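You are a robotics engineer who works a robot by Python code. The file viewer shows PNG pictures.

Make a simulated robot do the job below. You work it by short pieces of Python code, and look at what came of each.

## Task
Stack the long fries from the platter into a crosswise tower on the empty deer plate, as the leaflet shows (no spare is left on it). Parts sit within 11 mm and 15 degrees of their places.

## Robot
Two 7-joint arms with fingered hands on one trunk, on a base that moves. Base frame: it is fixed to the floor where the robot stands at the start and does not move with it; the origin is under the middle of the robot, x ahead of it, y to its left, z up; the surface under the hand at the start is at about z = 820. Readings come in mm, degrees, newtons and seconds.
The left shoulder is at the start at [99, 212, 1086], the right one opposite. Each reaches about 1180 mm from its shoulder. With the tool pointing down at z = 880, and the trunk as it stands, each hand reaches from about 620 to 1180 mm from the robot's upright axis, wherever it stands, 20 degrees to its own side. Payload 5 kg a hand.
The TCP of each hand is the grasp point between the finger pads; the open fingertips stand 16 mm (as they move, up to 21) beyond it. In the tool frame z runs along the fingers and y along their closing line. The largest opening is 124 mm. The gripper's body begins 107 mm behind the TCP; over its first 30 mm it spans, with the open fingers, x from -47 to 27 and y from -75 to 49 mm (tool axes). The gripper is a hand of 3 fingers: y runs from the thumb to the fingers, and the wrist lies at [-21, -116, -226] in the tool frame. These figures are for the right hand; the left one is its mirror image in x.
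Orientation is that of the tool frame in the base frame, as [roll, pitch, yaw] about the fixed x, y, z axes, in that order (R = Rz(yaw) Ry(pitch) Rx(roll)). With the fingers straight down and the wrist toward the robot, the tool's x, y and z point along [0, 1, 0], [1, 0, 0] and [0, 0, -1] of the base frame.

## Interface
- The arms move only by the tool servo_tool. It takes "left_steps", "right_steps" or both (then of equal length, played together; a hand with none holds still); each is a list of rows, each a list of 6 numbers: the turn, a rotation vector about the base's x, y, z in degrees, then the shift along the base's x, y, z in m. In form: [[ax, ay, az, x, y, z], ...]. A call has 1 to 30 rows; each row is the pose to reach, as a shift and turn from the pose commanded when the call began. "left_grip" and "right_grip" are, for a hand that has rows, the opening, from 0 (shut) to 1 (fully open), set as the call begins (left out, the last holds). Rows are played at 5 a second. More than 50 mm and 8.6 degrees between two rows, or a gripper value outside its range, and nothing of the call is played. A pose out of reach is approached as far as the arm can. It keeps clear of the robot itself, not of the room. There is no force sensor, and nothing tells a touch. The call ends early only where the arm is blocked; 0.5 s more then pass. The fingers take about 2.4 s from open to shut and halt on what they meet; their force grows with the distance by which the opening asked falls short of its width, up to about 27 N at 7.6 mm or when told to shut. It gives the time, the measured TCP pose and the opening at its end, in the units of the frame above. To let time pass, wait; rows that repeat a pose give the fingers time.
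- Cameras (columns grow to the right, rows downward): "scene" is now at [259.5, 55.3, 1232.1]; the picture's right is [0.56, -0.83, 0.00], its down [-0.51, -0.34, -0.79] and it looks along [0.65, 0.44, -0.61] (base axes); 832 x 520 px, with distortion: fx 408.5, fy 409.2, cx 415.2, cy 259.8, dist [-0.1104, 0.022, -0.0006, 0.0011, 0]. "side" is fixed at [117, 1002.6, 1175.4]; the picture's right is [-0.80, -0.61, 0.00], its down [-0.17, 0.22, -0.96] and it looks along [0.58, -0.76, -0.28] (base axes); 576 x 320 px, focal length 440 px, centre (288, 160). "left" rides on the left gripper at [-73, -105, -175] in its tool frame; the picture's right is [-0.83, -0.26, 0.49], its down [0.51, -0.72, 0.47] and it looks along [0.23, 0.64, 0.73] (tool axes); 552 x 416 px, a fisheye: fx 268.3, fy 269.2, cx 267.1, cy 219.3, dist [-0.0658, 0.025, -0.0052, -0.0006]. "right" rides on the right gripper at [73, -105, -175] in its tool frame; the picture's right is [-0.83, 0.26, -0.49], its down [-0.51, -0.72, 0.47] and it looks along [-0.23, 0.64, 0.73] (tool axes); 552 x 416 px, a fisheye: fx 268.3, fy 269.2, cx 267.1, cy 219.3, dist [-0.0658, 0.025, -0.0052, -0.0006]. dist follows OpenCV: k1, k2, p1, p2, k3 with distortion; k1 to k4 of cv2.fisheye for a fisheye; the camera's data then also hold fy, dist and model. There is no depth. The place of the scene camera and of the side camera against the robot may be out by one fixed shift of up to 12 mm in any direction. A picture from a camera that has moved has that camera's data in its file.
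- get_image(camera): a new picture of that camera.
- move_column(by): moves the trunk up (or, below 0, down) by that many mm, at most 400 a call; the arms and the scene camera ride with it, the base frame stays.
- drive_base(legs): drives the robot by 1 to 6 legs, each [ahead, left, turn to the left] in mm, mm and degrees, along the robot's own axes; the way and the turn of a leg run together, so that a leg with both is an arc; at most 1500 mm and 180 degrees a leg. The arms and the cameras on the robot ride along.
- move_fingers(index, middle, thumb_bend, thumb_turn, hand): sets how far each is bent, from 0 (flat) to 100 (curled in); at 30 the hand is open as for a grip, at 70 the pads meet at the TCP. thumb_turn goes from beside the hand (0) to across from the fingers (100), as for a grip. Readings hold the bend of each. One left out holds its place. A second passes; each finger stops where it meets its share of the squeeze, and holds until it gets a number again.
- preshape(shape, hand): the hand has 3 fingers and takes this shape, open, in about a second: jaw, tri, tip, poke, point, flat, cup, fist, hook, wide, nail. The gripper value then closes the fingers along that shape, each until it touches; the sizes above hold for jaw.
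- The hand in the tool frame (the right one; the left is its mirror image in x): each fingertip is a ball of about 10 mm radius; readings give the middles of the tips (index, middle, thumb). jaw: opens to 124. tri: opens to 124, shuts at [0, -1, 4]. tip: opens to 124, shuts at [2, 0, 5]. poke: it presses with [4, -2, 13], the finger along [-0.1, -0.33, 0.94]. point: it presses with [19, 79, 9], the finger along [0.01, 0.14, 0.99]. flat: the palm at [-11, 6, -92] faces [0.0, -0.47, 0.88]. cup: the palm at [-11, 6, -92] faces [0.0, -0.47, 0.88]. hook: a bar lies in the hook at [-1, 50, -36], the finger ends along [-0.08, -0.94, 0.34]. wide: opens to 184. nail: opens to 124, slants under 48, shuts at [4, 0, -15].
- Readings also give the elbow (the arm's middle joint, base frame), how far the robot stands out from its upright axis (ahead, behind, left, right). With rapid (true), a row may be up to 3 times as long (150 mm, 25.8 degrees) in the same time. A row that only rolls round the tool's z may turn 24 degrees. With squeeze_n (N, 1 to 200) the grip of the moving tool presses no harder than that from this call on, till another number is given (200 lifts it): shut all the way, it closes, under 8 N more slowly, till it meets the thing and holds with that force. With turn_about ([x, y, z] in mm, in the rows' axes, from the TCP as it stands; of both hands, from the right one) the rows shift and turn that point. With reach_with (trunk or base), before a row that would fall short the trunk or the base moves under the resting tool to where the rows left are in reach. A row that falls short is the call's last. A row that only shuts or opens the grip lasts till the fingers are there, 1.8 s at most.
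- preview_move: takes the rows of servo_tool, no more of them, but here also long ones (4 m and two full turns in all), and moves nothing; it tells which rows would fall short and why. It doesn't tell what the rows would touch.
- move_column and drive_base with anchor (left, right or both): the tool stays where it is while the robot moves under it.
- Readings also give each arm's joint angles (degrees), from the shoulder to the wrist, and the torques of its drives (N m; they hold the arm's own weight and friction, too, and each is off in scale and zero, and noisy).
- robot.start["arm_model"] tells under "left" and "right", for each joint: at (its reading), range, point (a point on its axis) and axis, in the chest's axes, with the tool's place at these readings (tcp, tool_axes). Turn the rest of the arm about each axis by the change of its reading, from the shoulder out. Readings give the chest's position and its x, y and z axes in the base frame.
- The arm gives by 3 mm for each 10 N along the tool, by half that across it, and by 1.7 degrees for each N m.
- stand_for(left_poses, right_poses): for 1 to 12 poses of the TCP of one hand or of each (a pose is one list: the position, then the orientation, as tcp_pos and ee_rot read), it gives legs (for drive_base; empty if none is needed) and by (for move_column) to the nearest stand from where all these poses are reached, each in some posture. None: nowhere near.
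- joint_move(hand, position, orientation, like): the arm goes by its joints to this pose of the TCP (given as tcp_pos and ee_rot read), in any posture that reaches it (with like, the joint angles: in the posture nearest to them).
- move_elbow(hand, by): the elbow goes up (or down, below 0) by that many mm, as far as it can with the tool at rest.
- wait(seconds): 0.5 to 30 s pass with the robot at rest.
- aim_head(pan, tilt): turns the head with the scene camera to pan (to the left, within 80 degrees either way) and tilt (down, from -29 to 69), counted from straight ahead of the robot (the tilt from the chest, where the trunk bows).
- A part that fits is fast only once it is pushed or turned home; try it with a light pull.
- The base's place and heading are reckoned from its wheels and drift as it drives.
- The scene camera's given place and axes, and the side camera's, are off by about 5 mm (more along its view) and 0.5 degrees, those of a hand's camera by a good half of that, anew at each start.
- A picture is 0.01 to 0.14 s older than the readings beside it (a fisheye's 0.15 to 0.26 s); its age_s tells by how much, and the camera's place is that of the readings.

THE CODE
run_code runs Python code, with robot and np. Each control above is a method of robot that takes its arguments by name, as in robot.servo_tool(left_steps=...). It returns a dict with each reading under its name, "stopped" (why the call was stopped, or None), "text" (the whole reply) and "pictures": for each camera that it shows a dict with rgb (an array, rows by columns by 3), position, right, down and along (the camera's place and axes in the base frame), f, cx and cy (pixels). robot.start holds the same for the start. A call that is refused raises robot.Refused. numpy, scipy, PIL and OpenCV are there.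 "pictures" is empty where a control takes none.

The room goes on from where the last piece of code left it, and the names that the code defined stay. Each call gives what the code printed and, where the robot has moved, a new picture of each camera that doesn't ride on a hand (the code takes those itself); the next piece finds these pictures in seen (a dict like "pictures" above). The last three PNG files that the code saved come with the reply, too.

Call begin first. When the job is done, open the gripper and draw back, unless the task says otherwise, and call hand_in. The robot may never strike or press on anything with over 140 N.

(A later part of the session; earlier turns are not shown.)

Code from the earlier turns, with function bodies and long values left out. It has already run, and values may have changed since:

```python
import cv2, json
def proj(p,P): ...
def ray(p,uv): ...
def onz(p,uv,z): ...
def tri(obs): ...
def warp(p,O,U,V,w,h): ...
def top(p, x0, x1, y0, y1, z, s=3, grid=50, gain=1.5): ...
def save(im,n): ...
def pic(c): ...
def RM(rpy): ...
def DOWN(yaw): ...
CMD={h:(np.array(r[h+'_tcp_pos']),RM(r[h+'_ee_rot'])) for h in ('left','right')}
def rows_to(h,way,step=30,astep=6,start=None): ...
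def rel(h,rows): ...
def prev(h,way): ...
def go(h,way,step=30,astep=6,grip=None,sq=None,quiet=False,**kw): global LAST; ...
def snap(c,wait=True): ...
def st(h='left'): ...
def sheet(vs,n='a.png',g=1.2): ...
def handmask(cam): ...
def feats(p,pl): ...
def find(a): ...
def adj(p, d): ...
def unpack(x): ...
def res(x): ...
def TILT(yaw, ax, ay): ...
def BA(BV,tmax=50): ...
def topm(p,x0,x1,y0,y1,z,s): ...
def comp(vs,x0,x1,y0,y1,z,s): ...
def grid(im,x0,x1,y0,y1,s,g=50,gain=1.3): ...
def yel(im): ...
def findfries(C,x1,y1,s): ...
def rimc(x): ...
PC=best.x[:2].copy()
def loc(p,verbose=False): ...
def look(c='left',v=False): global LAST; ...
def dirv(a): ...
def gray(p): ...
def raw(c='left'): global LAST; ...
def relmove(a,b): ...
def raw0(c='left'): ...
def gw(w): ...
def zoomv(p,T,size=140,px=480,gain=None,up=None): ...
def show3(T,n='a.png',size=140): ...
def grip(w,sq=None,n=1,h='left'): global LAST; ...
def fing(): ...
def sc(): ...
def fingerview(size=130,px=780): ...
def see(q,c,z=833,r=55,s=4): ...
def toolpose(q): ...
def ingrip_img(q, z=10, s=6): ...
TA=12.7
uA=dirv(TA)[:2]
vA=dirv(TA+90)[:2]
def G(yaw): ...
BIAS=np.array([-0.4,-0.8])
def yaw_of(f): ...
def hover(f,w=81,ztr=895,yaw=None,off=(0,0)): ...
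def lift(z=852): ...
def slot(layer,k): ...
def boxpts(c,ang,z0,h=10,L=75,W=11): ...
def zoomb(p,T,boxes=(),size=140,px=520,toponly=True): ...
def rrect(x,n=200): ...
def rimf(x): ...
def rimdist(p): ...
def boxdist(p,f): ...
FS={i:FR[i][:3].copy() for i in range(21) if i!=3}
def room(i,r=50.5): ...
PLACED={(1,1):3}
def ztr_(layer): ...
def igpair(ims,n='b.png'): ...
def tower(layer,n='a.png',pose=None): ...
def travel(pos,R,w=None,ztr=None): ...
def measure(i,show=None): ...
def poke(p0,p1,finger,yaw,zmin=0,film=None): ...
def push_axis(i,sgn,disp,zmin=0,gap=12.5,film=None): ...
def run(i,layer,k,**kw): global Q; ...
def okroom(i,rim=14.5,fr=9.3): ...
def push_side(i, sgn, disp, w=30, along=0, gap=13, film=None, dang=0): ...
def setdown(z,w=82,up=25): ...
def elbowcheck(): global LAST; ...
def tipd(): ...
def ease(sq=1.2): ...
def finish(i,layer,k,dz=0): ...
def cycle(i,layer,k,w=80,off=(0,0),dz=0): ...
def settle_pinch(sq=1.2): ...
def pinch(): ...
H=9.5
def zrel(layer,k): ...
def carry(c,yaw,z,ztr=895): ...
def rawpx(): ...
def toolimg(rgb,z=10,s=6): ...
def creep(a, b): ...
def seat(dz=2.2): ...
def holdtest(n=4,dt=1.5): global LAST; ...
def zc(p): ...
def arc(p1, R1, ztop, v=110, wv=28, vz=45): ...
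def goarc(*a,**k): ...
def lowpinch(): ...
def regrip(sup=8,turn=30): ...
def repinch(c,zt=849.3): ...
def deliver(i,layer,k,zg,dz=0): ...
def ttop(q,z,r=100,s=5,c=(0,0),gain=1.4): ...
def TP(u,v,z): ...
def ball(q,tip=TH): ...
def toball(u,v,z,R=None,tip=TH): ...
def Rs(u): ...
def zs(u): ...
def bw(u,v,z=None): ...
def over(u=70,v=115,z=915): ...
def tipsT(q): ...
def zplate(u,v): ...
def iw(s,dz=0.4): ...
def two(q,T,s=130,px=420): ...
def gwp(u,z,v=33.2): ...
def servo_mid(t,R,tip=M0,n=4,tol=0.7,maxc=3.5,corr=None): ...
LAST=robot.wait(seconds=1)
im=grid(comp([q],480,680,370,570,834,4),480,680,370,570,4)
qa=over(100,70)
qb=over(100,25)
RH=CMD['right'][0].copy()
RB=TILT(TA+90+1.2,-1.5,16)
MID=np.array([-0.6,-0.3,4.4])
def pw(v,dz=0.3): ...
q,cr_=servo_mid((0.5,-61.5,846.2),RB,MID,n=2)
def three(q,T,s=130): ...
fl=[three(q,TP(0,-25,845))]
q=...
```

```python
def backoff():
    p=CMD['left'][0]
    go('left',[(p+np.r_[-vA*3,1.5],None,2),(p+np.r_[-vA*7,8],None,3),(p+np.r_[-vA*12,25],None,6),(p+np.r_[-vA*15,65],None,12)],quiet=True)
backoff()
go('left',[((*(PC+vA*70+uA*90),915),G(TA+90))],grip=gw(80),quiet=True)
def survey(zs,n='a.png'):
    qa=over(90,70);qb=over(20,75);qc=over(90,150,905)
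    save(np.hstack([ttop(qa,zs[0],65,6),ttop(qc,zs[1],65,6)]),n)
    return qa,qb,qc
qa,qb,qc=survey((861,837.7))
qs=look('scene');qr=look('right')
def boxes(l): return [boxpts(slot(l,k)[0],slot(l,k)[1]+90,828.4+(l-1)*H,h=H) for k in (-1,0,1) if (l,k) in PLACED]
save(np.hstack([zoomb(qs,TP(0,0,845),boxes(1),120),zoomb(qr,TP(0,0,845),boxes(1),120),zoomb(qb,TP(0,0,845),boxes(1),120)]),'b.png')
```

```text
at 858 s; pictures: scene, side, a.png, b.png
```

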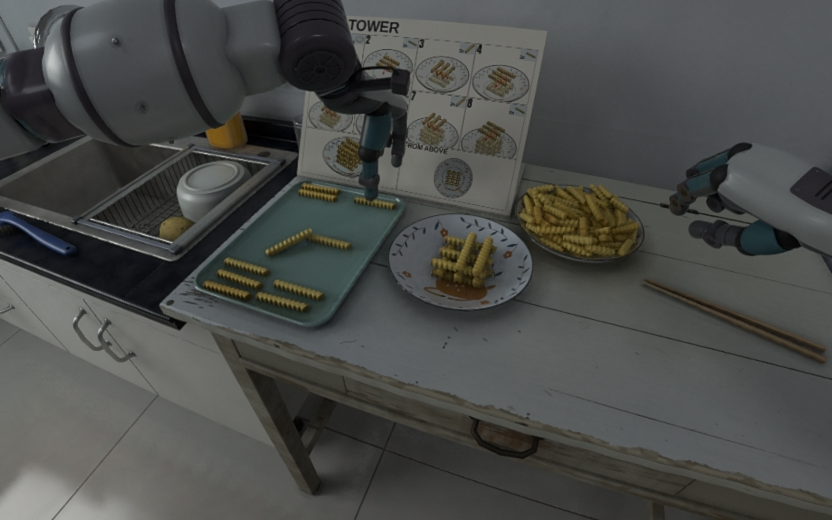

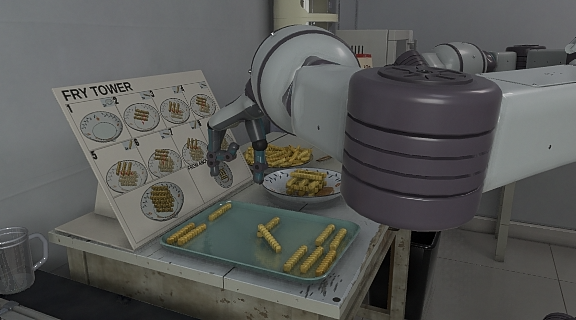

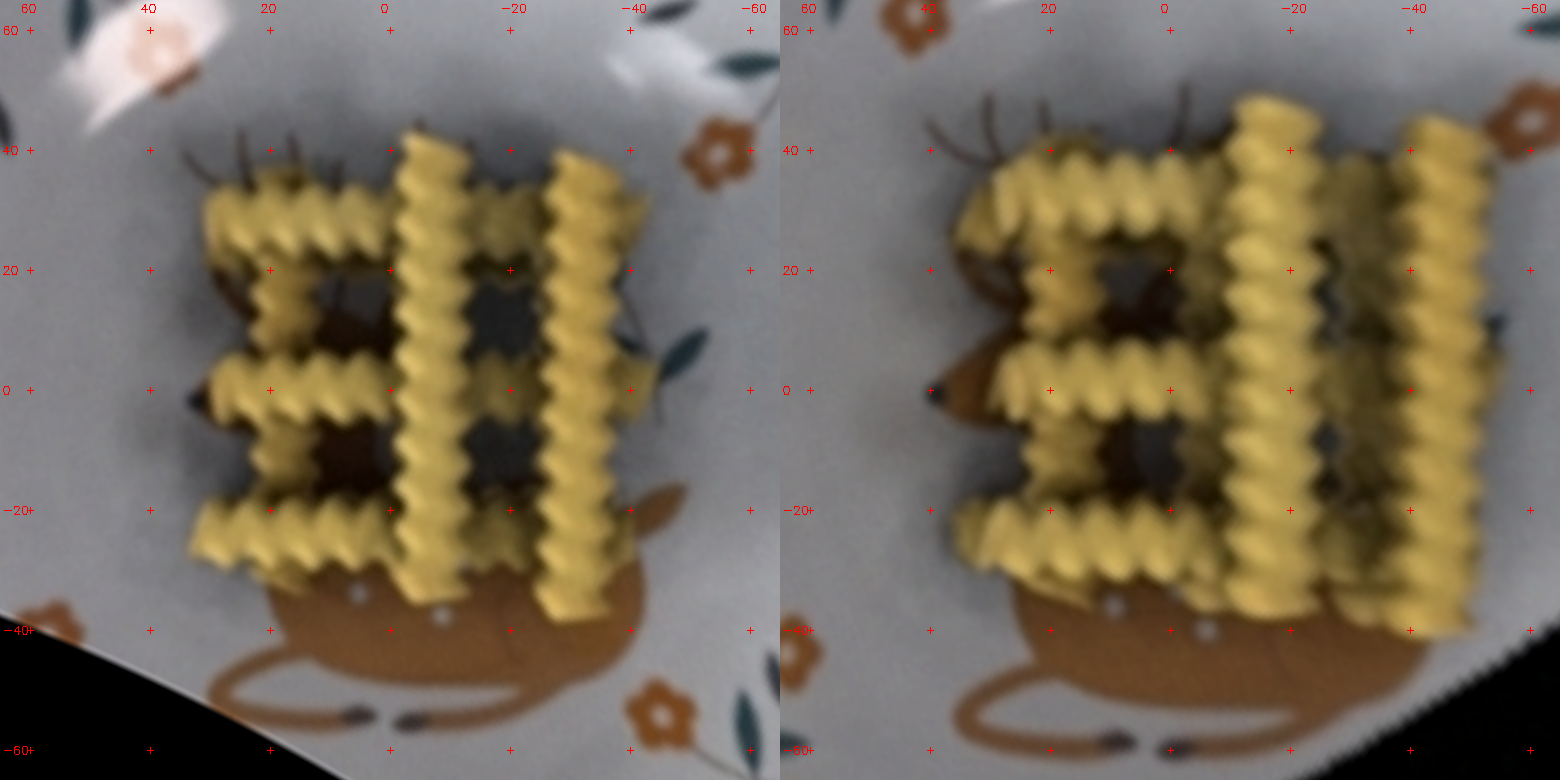

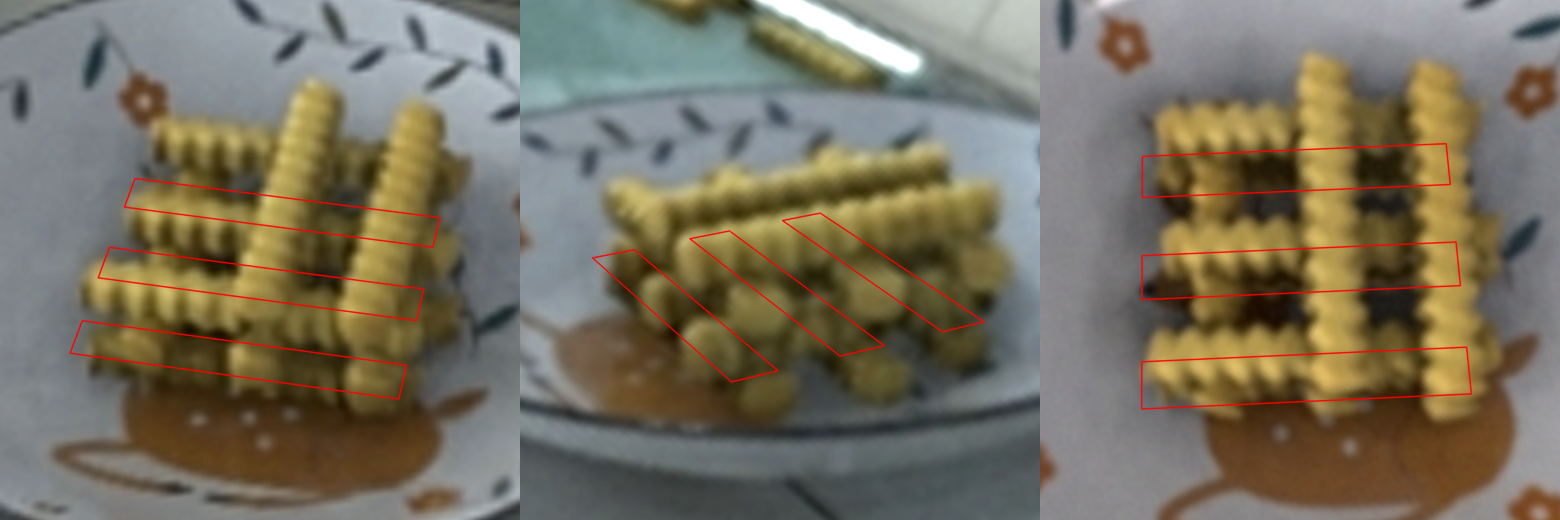

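```python
RB=TILT(TA+90+2.5,-1.5,16)
travel(toball(0.5,-62,895,RB,MID),RB,w=31.5);grip(31.5,4,n=3)
go('left',[(pw(-58,22)[0],RB,8),(pw(-57,5)[0],RB,3)],quiet=True)
q,cr_=servo_mid((0.3,-54,842),RB,MID,n=2)
go('left',[(pw(v)[0]+np.r_[uA*cr_[0]+vA*cr_[1],cr_[2]],RB,2.5) for v in (-52.5,-51,-49.5,-48,-46.8)],quiet=True);q=look('left');print(tipsT(q))
p=CMD['left'][0];go('left',[(p+np.r_[-vA*4,1.5],None,2),(p+np.r_[-vA*10,5],None,3),(p+np.r_[-vA*15,10],None,3)],quiet=True)
grip(2,4,n=5);fing()
RB2=TILT(TA+90+8,-3,16);MID2=np.array([-1.8,0,4.2])
q,cr_=servo_mid((0.3,-60,843.5),RB2,MID2,n=2)
def pw2(v): return (toball(0.3+cr_[0],v+cr_[1],zplate(6,v)+0.8+cr_[2],RB2,MID2),RB2,2.5)
go('left',[pw2(v) for v in (-58,-56,-54,-52,-50,-48.5,-47.3)],quiet=True);q=look('left');print(tipsT(q))
backoff()
go('left',[((*(PC+vA*70+uA*90),915),G(TA+90))],grip=gw(80),quiet=True)
qa,qb,qc=survey((861,837.7))
qs=look('scene');qr=look('right')
save(np.hstack([zoomb(x,TP(0,0,845),boxes(3)+boxes(4),120) for x in (qs,qr,qb)]),'b.png')
```

```text
at [  1.65 -53.24 844.28] corr [-0.94 -0.98 -0.88] [np.float64(844.5), np.float64(843.6)]
[array([ 25.98, -47.7 , 840.87]), array([-26.33, -48.36, 840.25])]
  w 2.8 [-3.0, 11.1, 4.2] [0.0, -12.6, 3.7] [68.0, 93.0, 70.0, 100.0] [675.0, 170.4, 853.1] 873.1
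  at [  1.56 -59.1  842.67] corr [-0.36 -0.97  0.9 ] [np.float64(842.9), np.float64(843.1)]
[array([ 12.79, -46.93, 840.87]), array([-11.1 , -47.18, 841.08])]
at 888 s; pictures: scene, side, a.png, b.png
```

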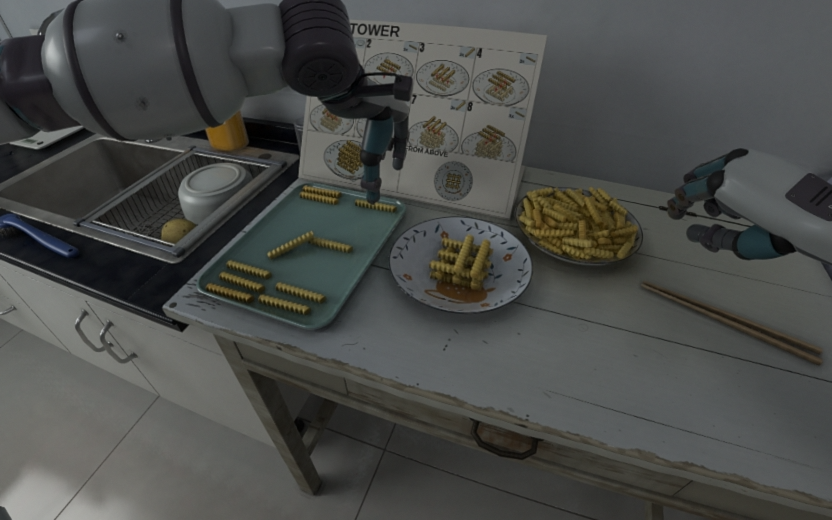

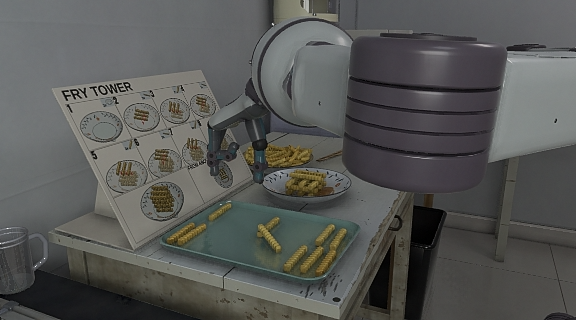

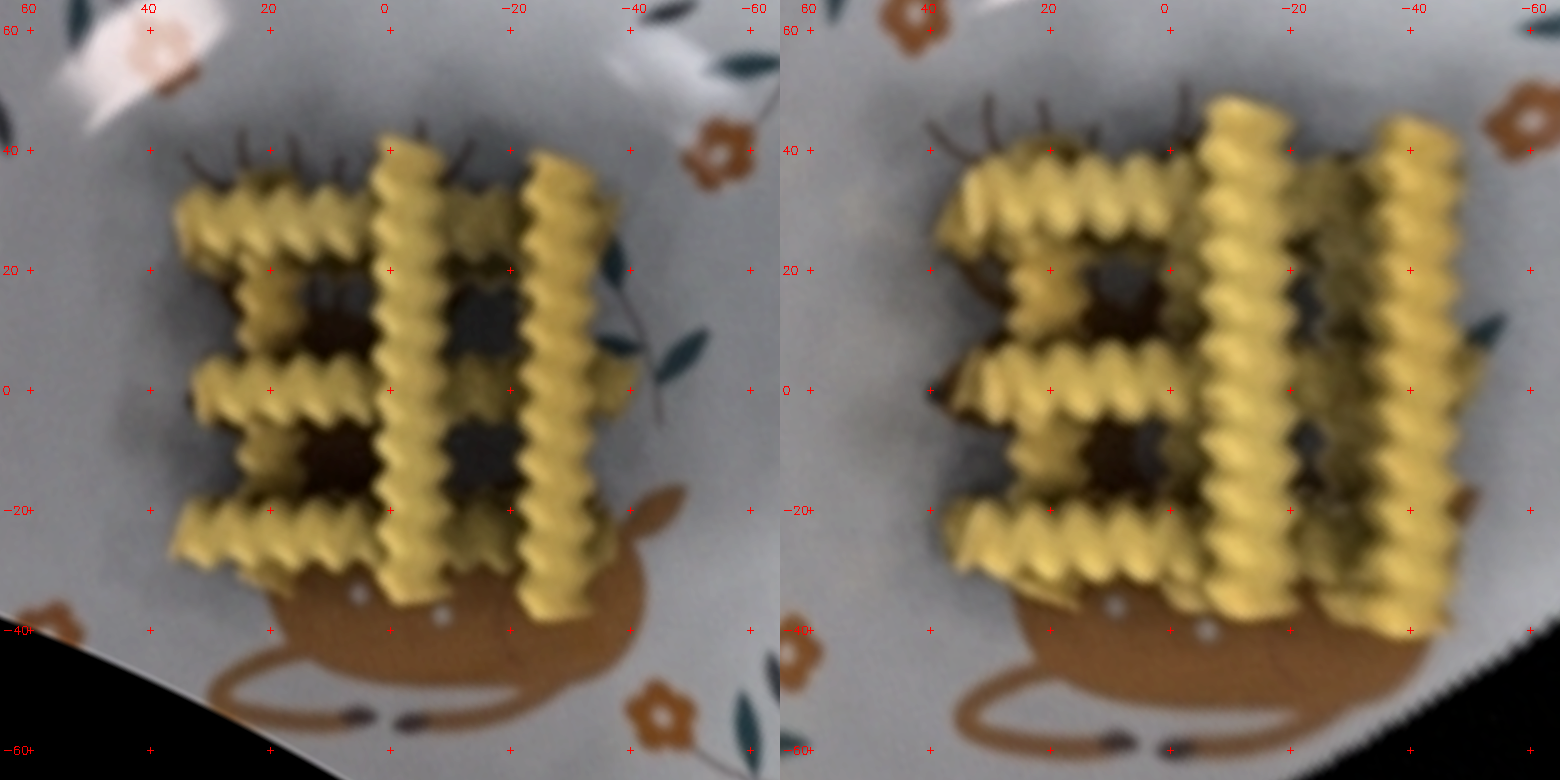

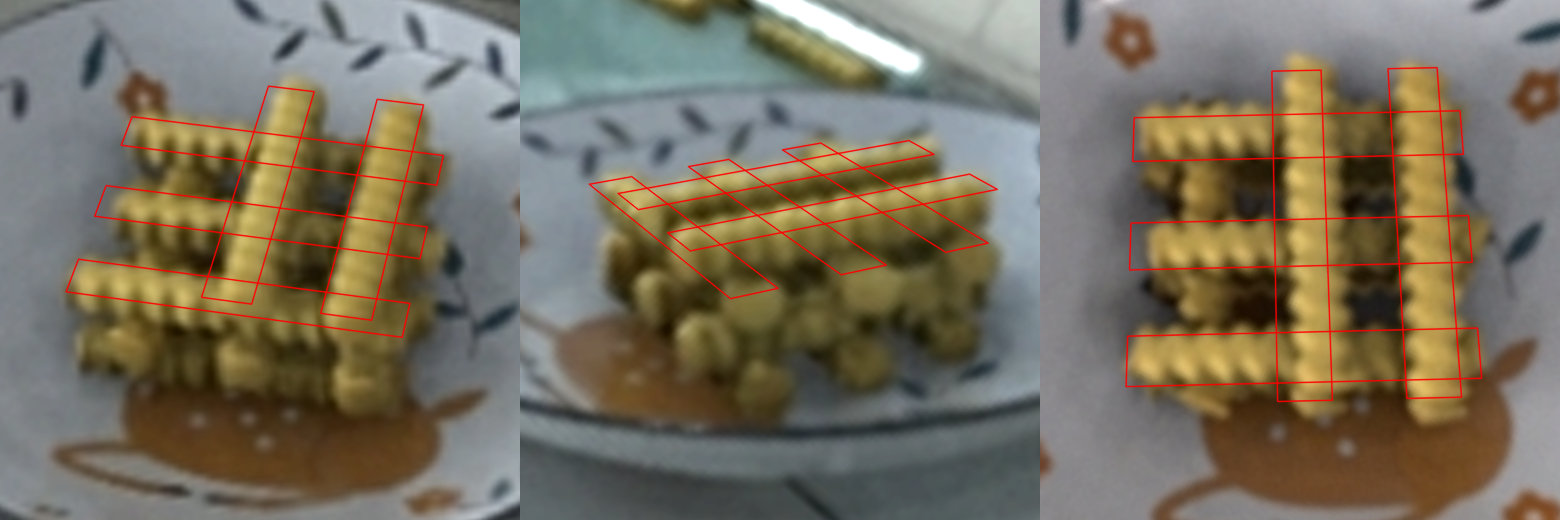

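```python
go('right',[(RH,None,15)],quiet=True)
def slot(layer,k):
    c=PC-vA*(1.2 if layer>=4 else 0)
    return (c+uA*26*k,TA) if layer%2==1 else (c+vA*26*k,TA+90)
travel(np.array([600,460,905.]),G(62),w=80);st()
poke(np.array([569.5,451.7]),np.array([580.5,473.2]),'idx',62,zmin=843,film='b.png')
travel(np.array([640,480,905.]),G(15));q=look('left')
C=comp([q],480,680,370,570,833,4);print(findfries(C,680,570,4))
save(np.hstack([grid(C,480,680,370,570,4),cv2.resize(zoomv(sc(),(580,470,832),150),(800,800))]),'a.png')
```

```text
elbow [93.6, 690.6, 1104.5] [129.0, 94.8, -90.0, 120.0, 93.6, -55.3, -3.1] chest [79.1, 0.4, 1114.6]
  poke err [ 1.96  1.64 -0.23] [ 0.46  1.94 -0.03]
[[603.72 432.12 102.79  77.24  10.66]
 [571.98 493.47 -13.23  75.02  11.14]
 [500.89 402.59 102.21  66.67   9.82]
 [494.21 495.58 102.32  75.34   9.62]]
at 905 s; pictures: scene, side, b.png, a.png
```

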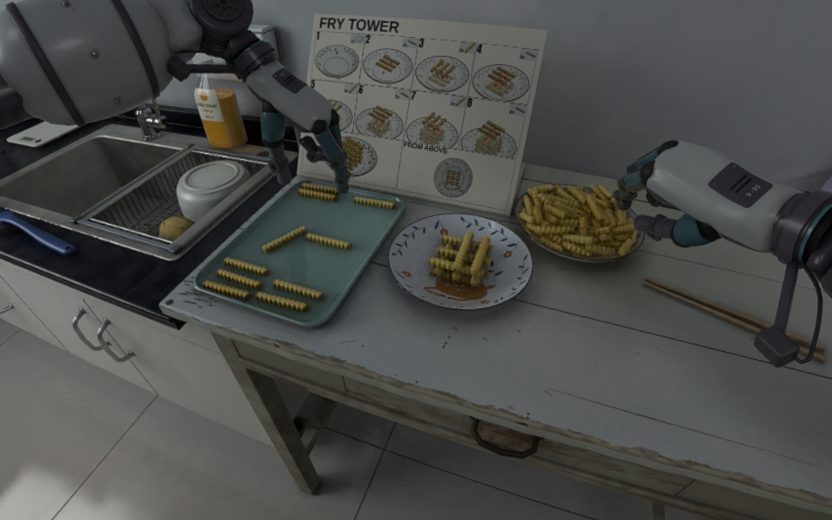

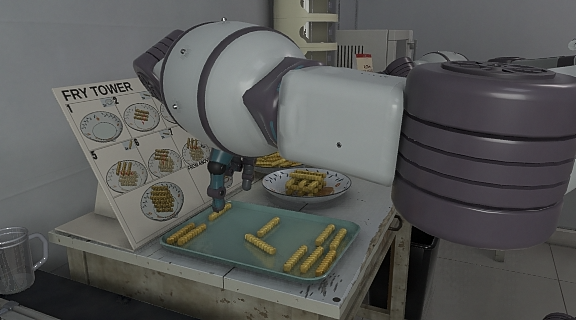

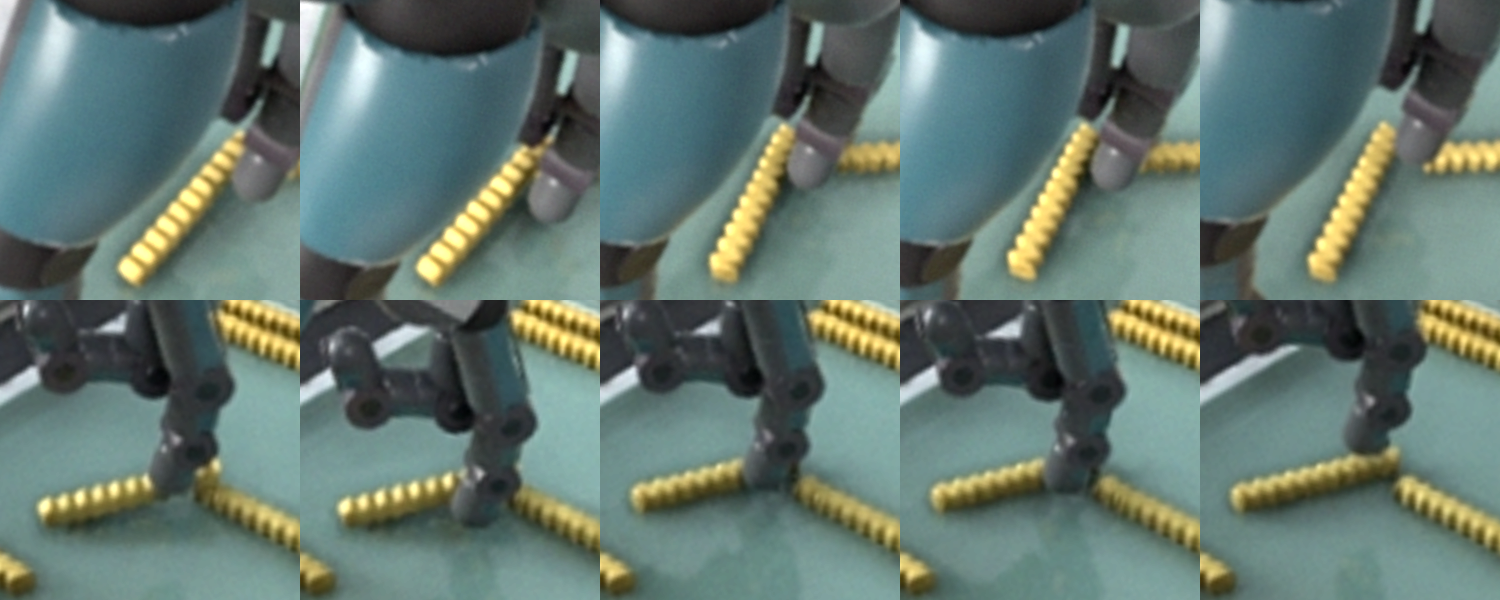

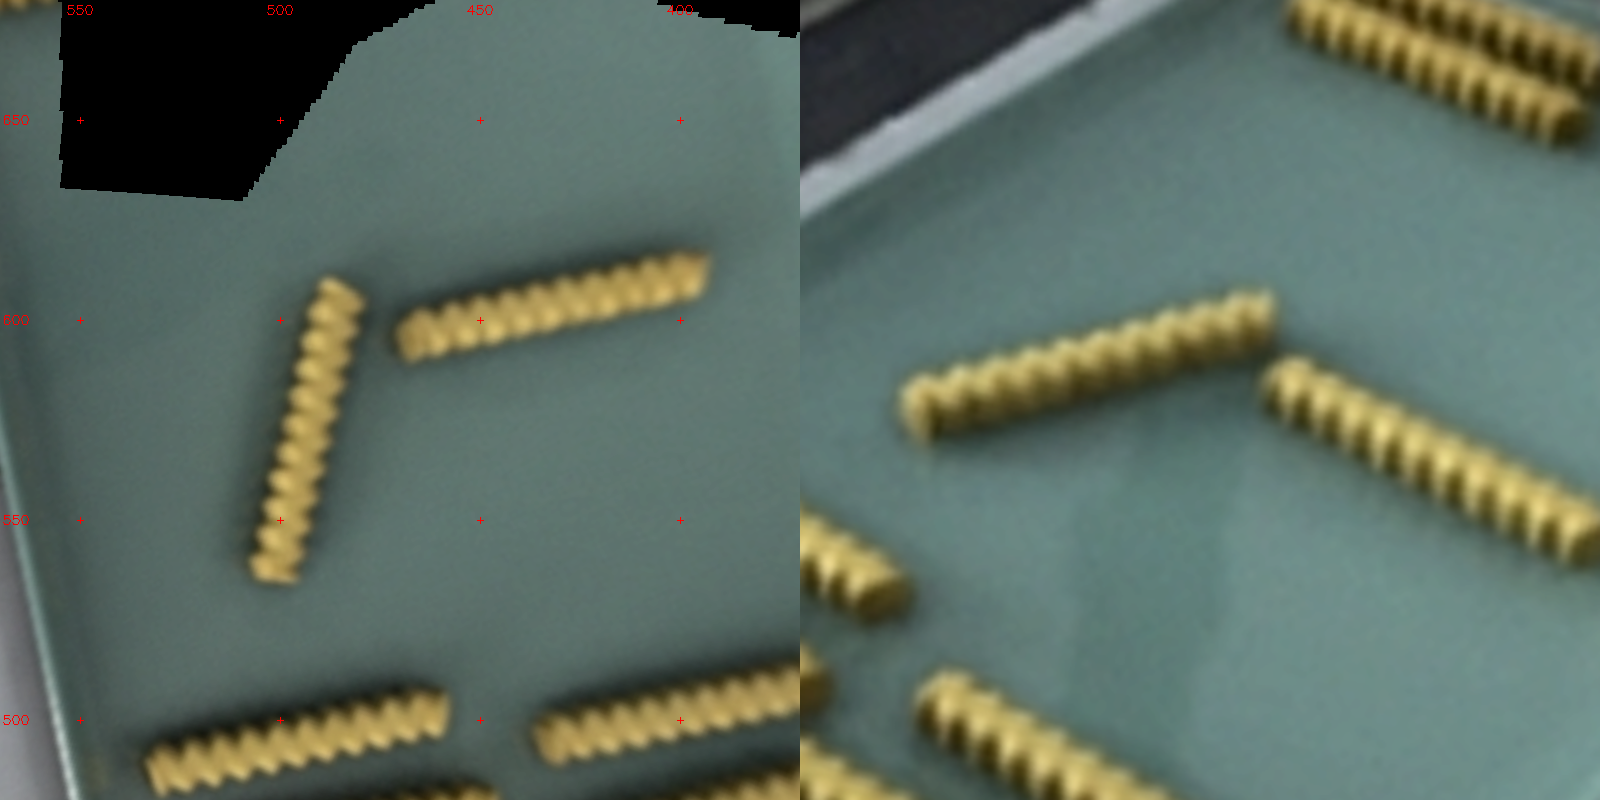

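```python
import inspect
FS[17]=np.array([572.0,493.5,-13.2])
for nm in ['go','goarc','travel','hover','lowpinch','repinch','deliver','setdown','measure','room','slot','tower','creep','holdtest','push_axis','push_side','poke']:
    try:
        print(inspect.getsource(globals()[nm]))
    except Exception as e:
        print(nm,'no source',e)
print(FS); print(PLACED); print(CMD)
```

```text
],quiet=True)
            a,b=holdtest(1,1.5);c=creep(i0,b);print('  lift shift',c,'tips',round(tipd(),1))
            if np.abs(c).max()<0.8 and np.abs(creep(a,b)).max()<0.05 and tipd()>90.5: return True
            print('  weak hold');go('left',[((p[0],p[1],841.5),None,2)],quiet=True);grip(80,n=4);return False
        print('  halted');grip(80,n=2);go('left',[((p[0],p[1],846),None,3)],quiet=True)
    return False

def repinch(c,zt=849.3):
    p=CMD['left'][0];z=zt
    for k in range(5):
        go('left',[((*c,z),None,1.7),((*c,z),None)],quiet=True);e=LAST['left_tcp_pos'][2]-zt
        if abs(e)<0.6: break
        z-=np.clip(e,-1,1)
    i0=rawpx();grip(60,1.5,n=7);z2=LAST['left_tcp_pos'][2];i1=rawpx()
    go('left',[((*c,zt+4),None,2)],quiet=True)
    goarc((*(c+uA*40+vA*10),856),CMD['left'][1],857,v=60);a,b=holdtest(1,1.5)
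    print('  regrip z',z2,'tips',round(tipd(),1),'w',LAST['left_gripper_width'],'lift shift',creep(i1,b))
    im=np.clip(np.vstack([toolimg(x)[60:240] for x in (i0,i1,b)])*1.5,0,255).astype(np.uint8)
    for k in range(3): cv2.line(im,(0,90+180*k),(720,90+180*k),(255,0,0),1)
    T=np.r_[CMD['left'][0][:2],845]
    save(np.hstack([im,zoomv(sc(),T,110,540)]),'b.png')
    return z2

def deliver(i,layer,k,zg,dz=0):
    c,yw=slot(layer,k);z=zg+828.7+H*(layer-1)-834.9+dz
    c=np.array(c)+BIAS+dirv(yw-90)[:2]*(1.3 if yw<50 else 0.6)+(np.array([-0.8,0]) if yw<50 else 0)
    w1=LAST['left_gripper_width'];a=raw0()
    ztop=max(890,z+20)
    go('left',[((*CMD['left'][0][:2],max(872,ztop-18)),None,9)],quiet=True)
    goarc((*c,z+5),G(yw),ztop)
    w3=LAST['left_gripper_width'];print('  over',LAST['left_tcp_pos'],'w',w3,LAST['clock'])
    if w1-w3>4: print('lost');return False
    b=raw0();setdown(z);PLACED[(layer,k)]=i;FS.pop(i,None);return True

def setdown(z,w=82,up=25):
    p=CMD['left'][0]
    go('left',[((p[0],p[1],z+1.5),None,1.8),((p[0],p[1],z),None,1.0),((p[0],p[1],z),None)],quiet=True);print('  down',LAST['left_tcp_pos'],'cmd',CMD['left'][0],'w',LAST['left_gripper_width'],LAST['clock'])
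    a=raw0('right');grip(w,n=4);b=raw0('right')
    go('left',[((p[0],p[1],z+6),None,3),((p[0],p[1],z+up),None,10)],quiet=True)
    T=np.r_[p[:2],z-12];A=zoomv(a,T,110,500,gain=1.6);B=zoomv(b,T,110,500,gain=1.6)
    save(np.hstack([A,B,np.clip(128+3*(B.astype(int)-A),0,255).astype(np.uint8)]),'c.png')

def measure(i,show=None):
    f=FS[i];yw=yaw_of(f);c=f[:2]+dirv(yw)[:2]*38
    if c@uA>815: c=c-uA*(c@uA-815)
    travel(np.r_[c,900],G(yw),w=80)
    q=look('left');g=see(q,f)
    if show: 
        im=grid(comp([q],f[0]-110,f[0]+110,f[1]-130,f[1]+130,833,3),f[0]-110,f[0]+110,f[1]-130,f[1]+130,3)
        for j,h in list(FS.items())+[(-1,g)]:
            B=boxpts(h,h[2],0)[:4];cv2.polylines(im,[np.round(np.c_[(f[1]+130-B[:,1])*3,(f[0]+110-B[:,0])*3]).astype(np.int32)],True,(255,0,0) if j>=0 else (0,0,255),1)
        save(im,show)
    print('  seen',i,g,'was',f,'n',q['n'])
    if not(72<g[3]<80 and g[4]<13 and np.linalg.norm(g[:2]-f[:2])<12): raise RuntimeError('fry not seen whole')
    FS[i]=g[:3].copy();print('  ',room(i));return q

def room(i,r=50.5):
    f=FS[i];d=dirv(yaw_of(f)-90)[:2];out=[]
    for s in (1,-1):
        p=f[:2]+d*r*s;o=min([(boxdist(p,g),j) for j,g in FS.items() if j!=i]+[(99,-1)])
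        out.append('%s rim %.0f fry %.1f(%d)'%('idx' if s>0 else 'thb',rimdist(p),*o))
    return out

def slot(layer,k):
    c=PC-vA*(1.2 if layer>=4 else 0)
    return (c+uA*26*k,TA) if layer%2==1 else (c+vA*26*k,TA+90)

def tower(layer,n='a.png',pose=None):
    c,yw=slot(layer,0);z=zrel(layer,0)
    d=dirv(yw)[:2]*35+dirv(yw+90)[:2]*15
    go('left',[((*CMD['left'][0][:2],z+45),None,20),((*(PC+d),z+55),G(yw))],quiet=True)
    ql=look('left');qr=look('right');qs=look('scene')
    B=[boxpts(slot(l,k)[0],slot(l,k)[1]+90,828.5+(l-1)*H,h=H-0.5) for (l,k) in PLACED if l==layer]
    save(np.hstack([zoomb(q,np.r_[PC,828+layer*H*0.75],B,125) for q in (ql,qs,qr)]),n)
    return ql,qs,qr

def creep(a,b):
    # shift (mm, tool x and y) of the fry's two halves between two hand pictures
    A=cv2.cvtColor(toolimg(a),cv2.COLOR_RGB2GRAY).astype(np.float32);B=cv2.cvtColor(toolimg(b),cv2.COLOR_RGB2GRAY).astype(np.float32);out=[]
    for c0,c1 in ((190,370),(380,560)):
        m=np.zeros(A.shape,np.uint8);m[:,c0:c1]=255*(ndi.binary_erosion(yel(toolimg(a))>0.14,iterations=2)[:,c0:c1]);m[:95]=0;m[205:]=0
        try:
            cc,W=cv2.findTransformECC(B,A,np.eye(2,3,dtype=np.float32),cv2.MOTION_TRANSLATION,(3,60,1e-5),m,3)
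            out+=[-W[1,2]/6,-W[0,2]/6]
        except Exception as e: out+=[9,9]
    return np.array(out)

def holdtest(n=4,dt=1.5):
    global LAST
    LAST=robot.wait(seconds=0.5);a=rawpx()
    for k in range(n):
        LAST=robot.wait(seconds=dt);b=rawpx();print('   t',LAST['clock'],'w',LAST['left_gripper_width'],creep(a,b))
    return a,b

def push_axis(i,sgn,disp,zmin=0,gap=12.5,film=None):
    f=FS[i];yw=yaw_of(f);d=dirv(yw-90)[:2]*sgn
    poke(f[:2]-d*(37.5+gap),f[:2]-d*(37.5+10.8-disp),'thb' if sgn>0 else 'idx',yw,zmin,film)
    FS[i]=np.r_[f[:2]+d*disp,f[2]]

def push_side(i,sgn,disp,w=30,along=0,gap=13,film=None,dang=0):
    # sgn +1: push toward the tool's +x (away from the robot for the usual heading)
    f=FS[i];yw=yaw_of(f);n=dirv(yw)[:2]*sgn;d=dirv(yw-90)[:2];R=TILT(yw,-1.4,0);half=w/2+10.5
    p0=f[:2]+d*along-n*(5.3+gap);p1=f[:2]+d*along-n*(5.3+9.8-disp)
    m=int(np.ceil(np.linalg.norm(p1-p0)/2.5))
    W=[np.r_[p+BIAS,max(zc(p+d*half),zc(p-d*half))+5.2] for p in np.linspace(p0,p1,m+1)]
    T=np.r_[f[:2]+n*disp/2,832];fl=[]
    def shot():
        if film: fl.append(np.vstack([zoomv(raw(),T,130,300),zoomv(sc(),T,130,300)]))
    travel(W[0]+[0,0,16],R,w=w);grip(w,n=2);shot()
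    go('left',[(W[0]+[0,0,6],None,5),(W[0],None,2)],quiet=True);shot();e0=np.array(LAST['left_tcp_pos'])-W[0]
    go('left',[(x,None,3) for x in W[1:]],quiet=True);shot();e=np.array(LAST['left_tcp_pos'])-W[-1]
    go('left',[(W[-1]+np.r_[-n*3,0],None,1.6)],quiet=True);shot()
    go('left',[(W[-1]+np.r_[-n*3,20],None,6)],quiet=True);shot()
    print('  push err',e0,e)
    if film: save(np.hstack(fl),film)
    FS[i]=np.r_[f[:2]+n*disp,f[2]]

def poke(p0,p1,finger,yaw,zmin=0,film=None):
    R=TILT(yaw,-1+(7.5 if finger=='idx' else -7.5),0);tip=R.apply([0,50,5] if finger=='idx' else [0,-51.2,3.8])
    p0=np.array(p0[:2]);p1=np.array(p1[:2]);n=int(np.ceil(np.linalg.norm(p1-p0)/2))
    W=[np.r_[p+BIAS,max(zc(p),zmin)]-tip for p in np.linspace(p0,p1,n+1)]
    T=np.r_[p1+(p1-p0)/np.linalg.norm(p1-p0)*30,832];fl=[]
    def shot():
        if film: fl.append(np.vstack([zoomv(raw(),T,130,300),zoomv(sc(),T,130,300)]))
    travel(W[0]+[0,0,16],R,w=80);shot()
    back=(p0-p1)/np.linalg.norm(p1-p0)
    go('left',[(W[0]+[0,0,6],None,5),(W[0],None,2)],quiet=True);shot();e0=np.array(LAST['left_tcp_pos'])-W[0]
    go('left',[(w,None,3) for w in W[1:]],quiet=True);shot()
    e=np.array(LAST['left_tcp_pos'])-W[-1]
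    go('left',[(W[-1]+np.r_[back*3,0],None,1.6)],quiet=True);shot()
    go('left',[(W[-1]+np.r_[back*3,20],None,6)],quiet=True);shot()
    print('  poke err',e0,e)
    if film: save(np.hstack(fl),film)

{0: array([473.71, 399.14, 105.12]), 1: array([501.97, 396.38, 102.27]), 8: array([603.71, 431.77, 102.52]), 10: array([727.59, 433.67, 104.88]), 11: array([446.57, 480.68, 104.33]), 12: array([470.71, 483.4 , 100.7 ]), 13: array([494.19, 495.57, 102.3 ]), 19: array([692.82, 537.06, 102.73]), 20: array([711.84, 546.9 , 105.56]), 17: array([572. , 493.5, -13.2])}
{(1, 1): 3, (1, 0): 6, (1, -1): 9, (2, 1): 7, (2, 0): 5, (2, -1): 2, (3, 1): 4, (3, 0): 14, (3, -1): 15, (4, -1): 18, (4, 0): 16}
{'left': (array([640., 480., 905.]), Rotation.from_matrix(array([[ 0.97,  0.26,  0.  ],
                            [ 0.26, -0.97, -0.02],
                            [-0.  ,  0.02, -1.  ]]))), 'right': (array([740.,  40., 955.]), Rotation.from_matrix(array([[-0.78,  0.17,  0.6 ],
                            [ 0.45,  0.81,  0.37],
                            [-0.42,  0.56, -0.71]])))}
at 905 s; pictures: none, as the robot has not moved
```

```python
q=measure(17,'a.png'); print(FS[17], yaw_of(FS[17])); print(LAST['left_elbow'] if 'left_elbow' in LAST else [k for k in LAST])
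```

```text
seen 17 [570.92 492.97 -13.22  76.09  10.42] was [572.  493.5 -13.2] n 387
   ['idx rim 98 fry 22.5(8)', 'thb rim 55 fry 23.3(13)']
[570.92 492.97 -13.22] 76.77956448258166
[43.9, 687.0, 1098.7]
at 908 s; pictures: scene, side, a.png
```

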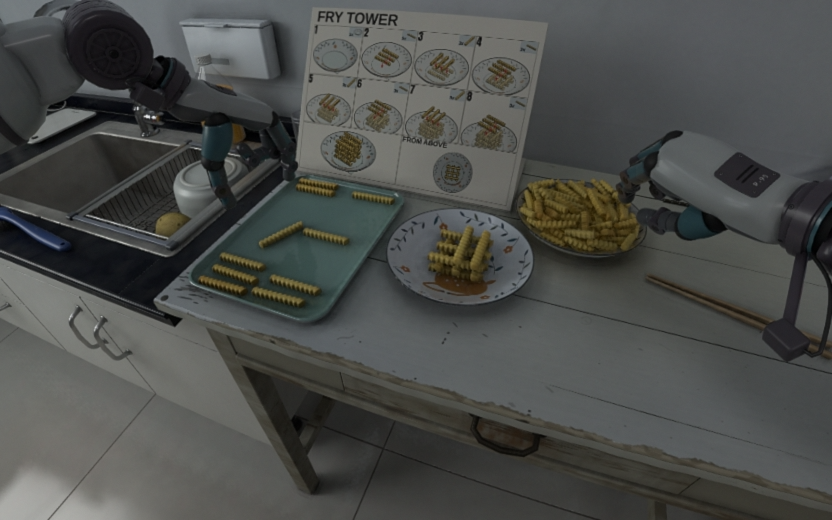

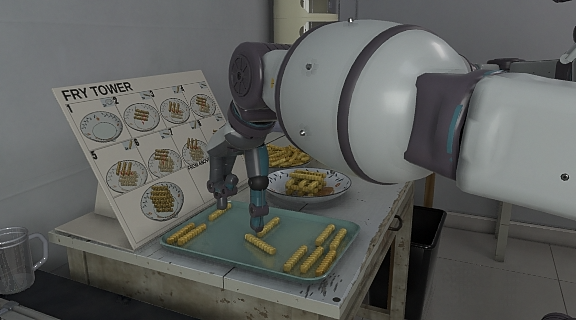

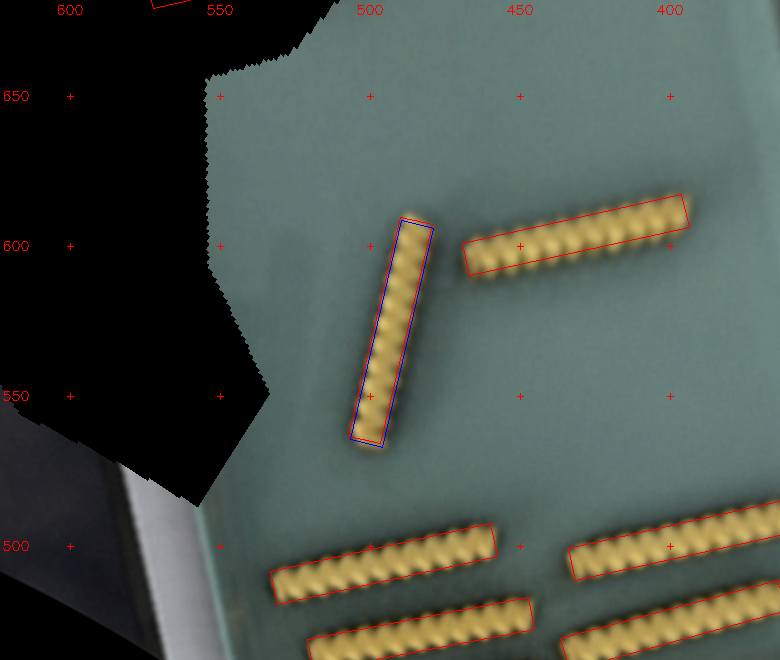

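```python
hover(FS[17]); ok=lowpinch(); print(ok, LAST['left_tcp_pos'], LAST['left_gripper_width'], tipd())
save(np.hstack([np.clip(toolimg(rawpx())[0:300]*1.5,0,255).astype(np.uint8)]),'a.png')
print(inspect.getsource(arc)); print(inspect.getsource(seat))
```

```text
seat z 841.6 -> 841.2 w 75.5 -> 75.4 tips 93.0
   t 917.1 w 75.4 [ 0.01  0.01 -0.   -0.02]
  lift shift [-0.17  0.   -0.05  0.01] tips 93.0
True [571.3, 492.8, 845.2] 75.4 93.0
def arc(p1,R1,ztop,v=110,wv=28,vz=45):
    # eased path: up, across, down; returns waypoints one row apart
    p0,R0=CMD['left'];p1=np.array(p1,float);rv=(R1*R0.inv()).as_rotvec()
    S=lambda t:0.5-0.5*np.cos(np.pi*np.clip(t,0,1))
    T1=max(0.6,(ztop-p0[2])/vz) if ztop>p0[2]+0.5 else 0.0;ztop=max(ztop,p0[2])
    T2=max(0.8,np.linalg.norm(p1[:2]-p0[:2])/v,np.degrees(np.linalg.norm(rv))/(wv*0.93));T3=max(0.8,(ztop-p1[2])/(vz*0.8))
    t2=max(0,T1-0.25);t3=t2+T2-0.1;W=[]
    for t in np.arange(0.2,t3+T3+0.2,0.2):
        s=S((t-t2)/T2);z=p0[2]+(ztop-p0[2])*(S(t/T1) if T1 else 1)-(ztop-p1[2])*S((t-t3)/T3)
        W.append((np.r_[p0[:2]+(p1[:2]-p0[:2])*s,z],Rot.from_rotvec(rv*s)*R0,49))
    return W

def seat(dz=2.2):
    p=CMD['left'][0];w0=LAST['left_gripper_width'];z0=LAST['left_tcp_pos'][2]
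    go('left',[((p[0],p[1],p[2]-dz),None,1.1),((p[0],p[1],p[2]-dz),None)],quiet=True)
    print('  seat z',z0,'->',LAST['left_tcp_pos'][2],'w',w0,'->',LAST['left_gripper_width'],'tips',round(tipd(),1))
at 917 s; pictures: scene, side, a.png
```

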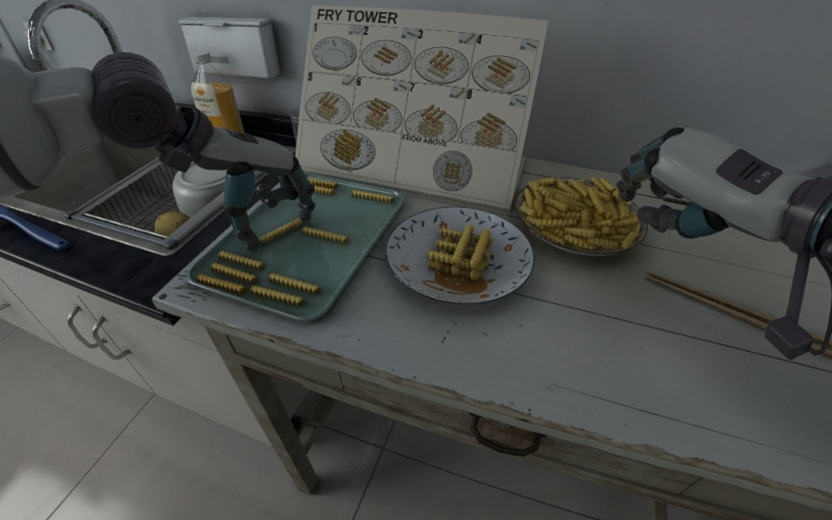

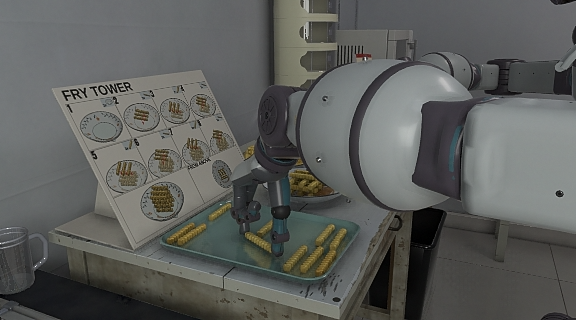

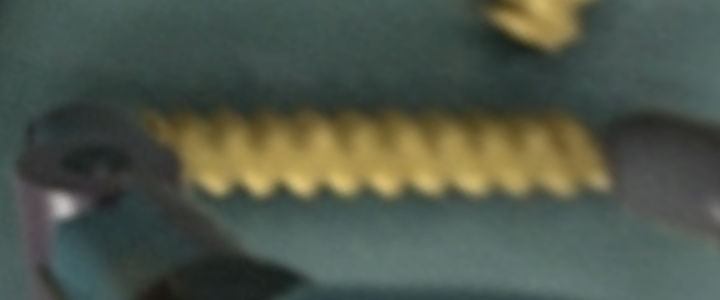

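```python
def hop(sup=8,turn=30,v=55):
    g=FS[sup];yw=yaw_of(g)+turn;c=g[:2]+BIAS+dirv(yw-90)[:2]*1.3
    i0=rawpx()
    goarc((*c,855.5),G(yw),856.5,v=v,wv=20,vz=25)
    a,b=holdtest(1,0.5)
    print('  hop',LAST['left_tcp_pos'],'tips',round(tipd(),1),'w',LAST['left_gripper_width'],'shift',creep(i0,b))
    save(np.clip(np.vstack([toolimg(x)[60:240] for x in (i0,b)])*1.4,0,255).astype(np.uint8),'b.png')
    return c,yw,tipd()>90
c,yw,ok=hop(); print(ok)
```

```text
t 921.1 w 75.4 [ 0.02 -0.01  0.01 -0.02]
  hop [604.1, 431.6, 855.9] tips 93.0 w 75.4 shift [-1.22 -0.64 -0.85 -0.6 ]
True
at 921 s; pictures: scene, side, b.png
```

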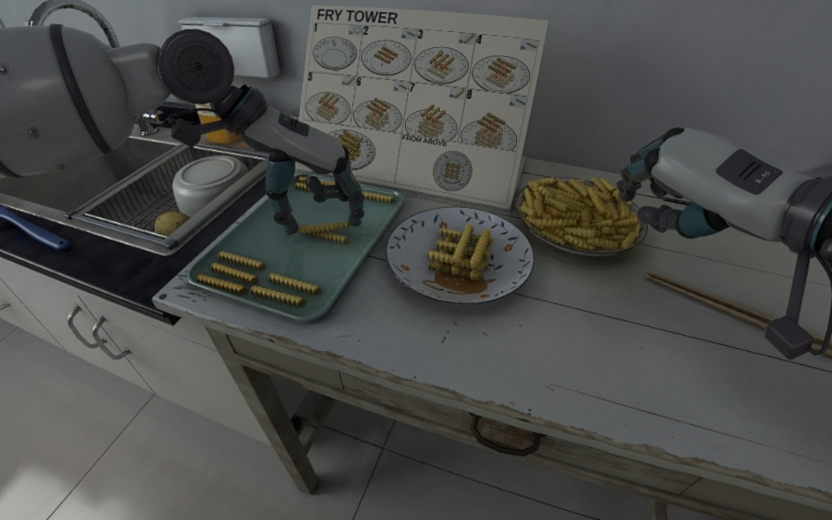

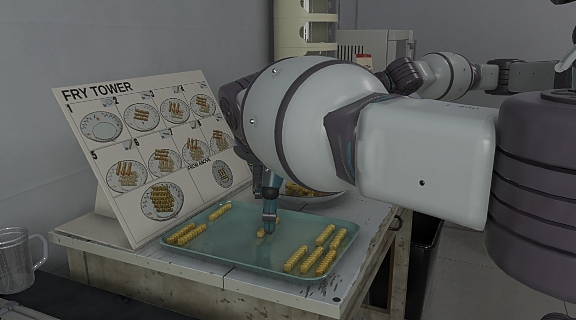

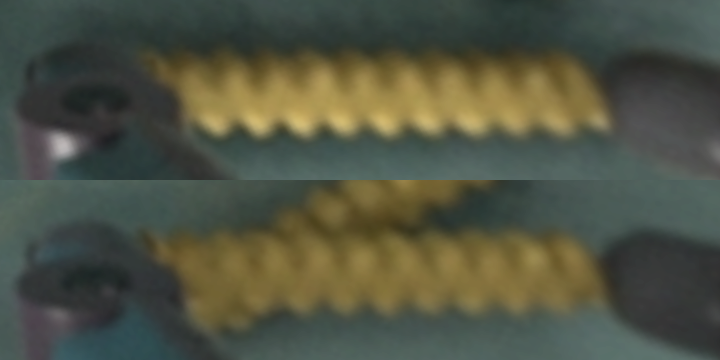

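```python
def rest(c,yw):
    go('left',[((*c,851.8),None,1.5),((*c,850.8),None,1)],quiet=True);print('  rest z',LAST['left_tcp_pos'])
    grip(80,n=4)
    return repinch(c-dirv(yw-90)[:2]*1.0)
zg=rest(c,yw); print(zg)
```

```text
rest z [605.5, 432.2, 850.7]
   t 931.2 w 74.2 [-0.11 -0.    0.04 -0.  ]
  regrip z 849.6 tips 92.6 w 74.2 lift shift [-0.62 -0.2  -0.69 -0.14]
849.6
at 931 s; pictures: scene, side, b.png
```

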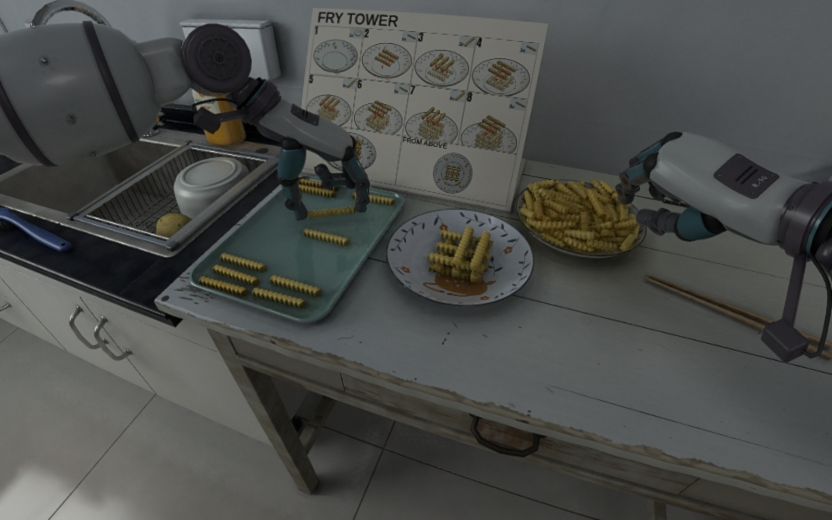

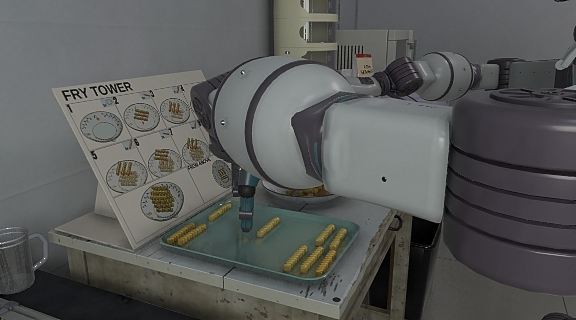

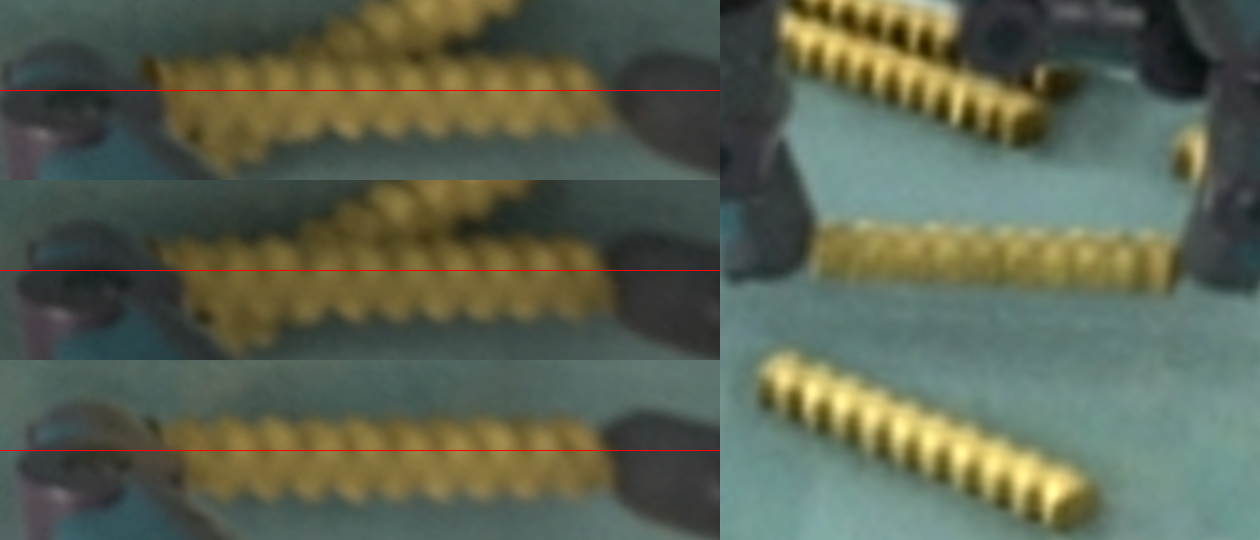

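```python
a,b=holdtest(2,1.5)
p=CMD['left'][0].copy()
goarc((p[0]-8,p[1]+10,858),G(102.7),862,v=80)
a2,b2=holdtest(1,1.5)
print(tipd(),LAST['left_gripper_width'],creep(b,b2))
save(np.clip(np.vstack([toolimg(x)[60:240] for x in (b,b2)])*1.4,0,255).astype(np.uint8),'b.png')
```

```text
t 933.2 w 74.2 [0.16 0.04 0.02 0.01]
   t 934.7 w 74.2 [ 0.13  0.02 -0.03 -0.02]
   t 940.3 w 74.2 [ 0.01 -0.01 -0.   -0.01]
92.6 74.2 [5.17 2.97 4.55 2.08]
at 940 s; pictures: scene, side, b.png
```

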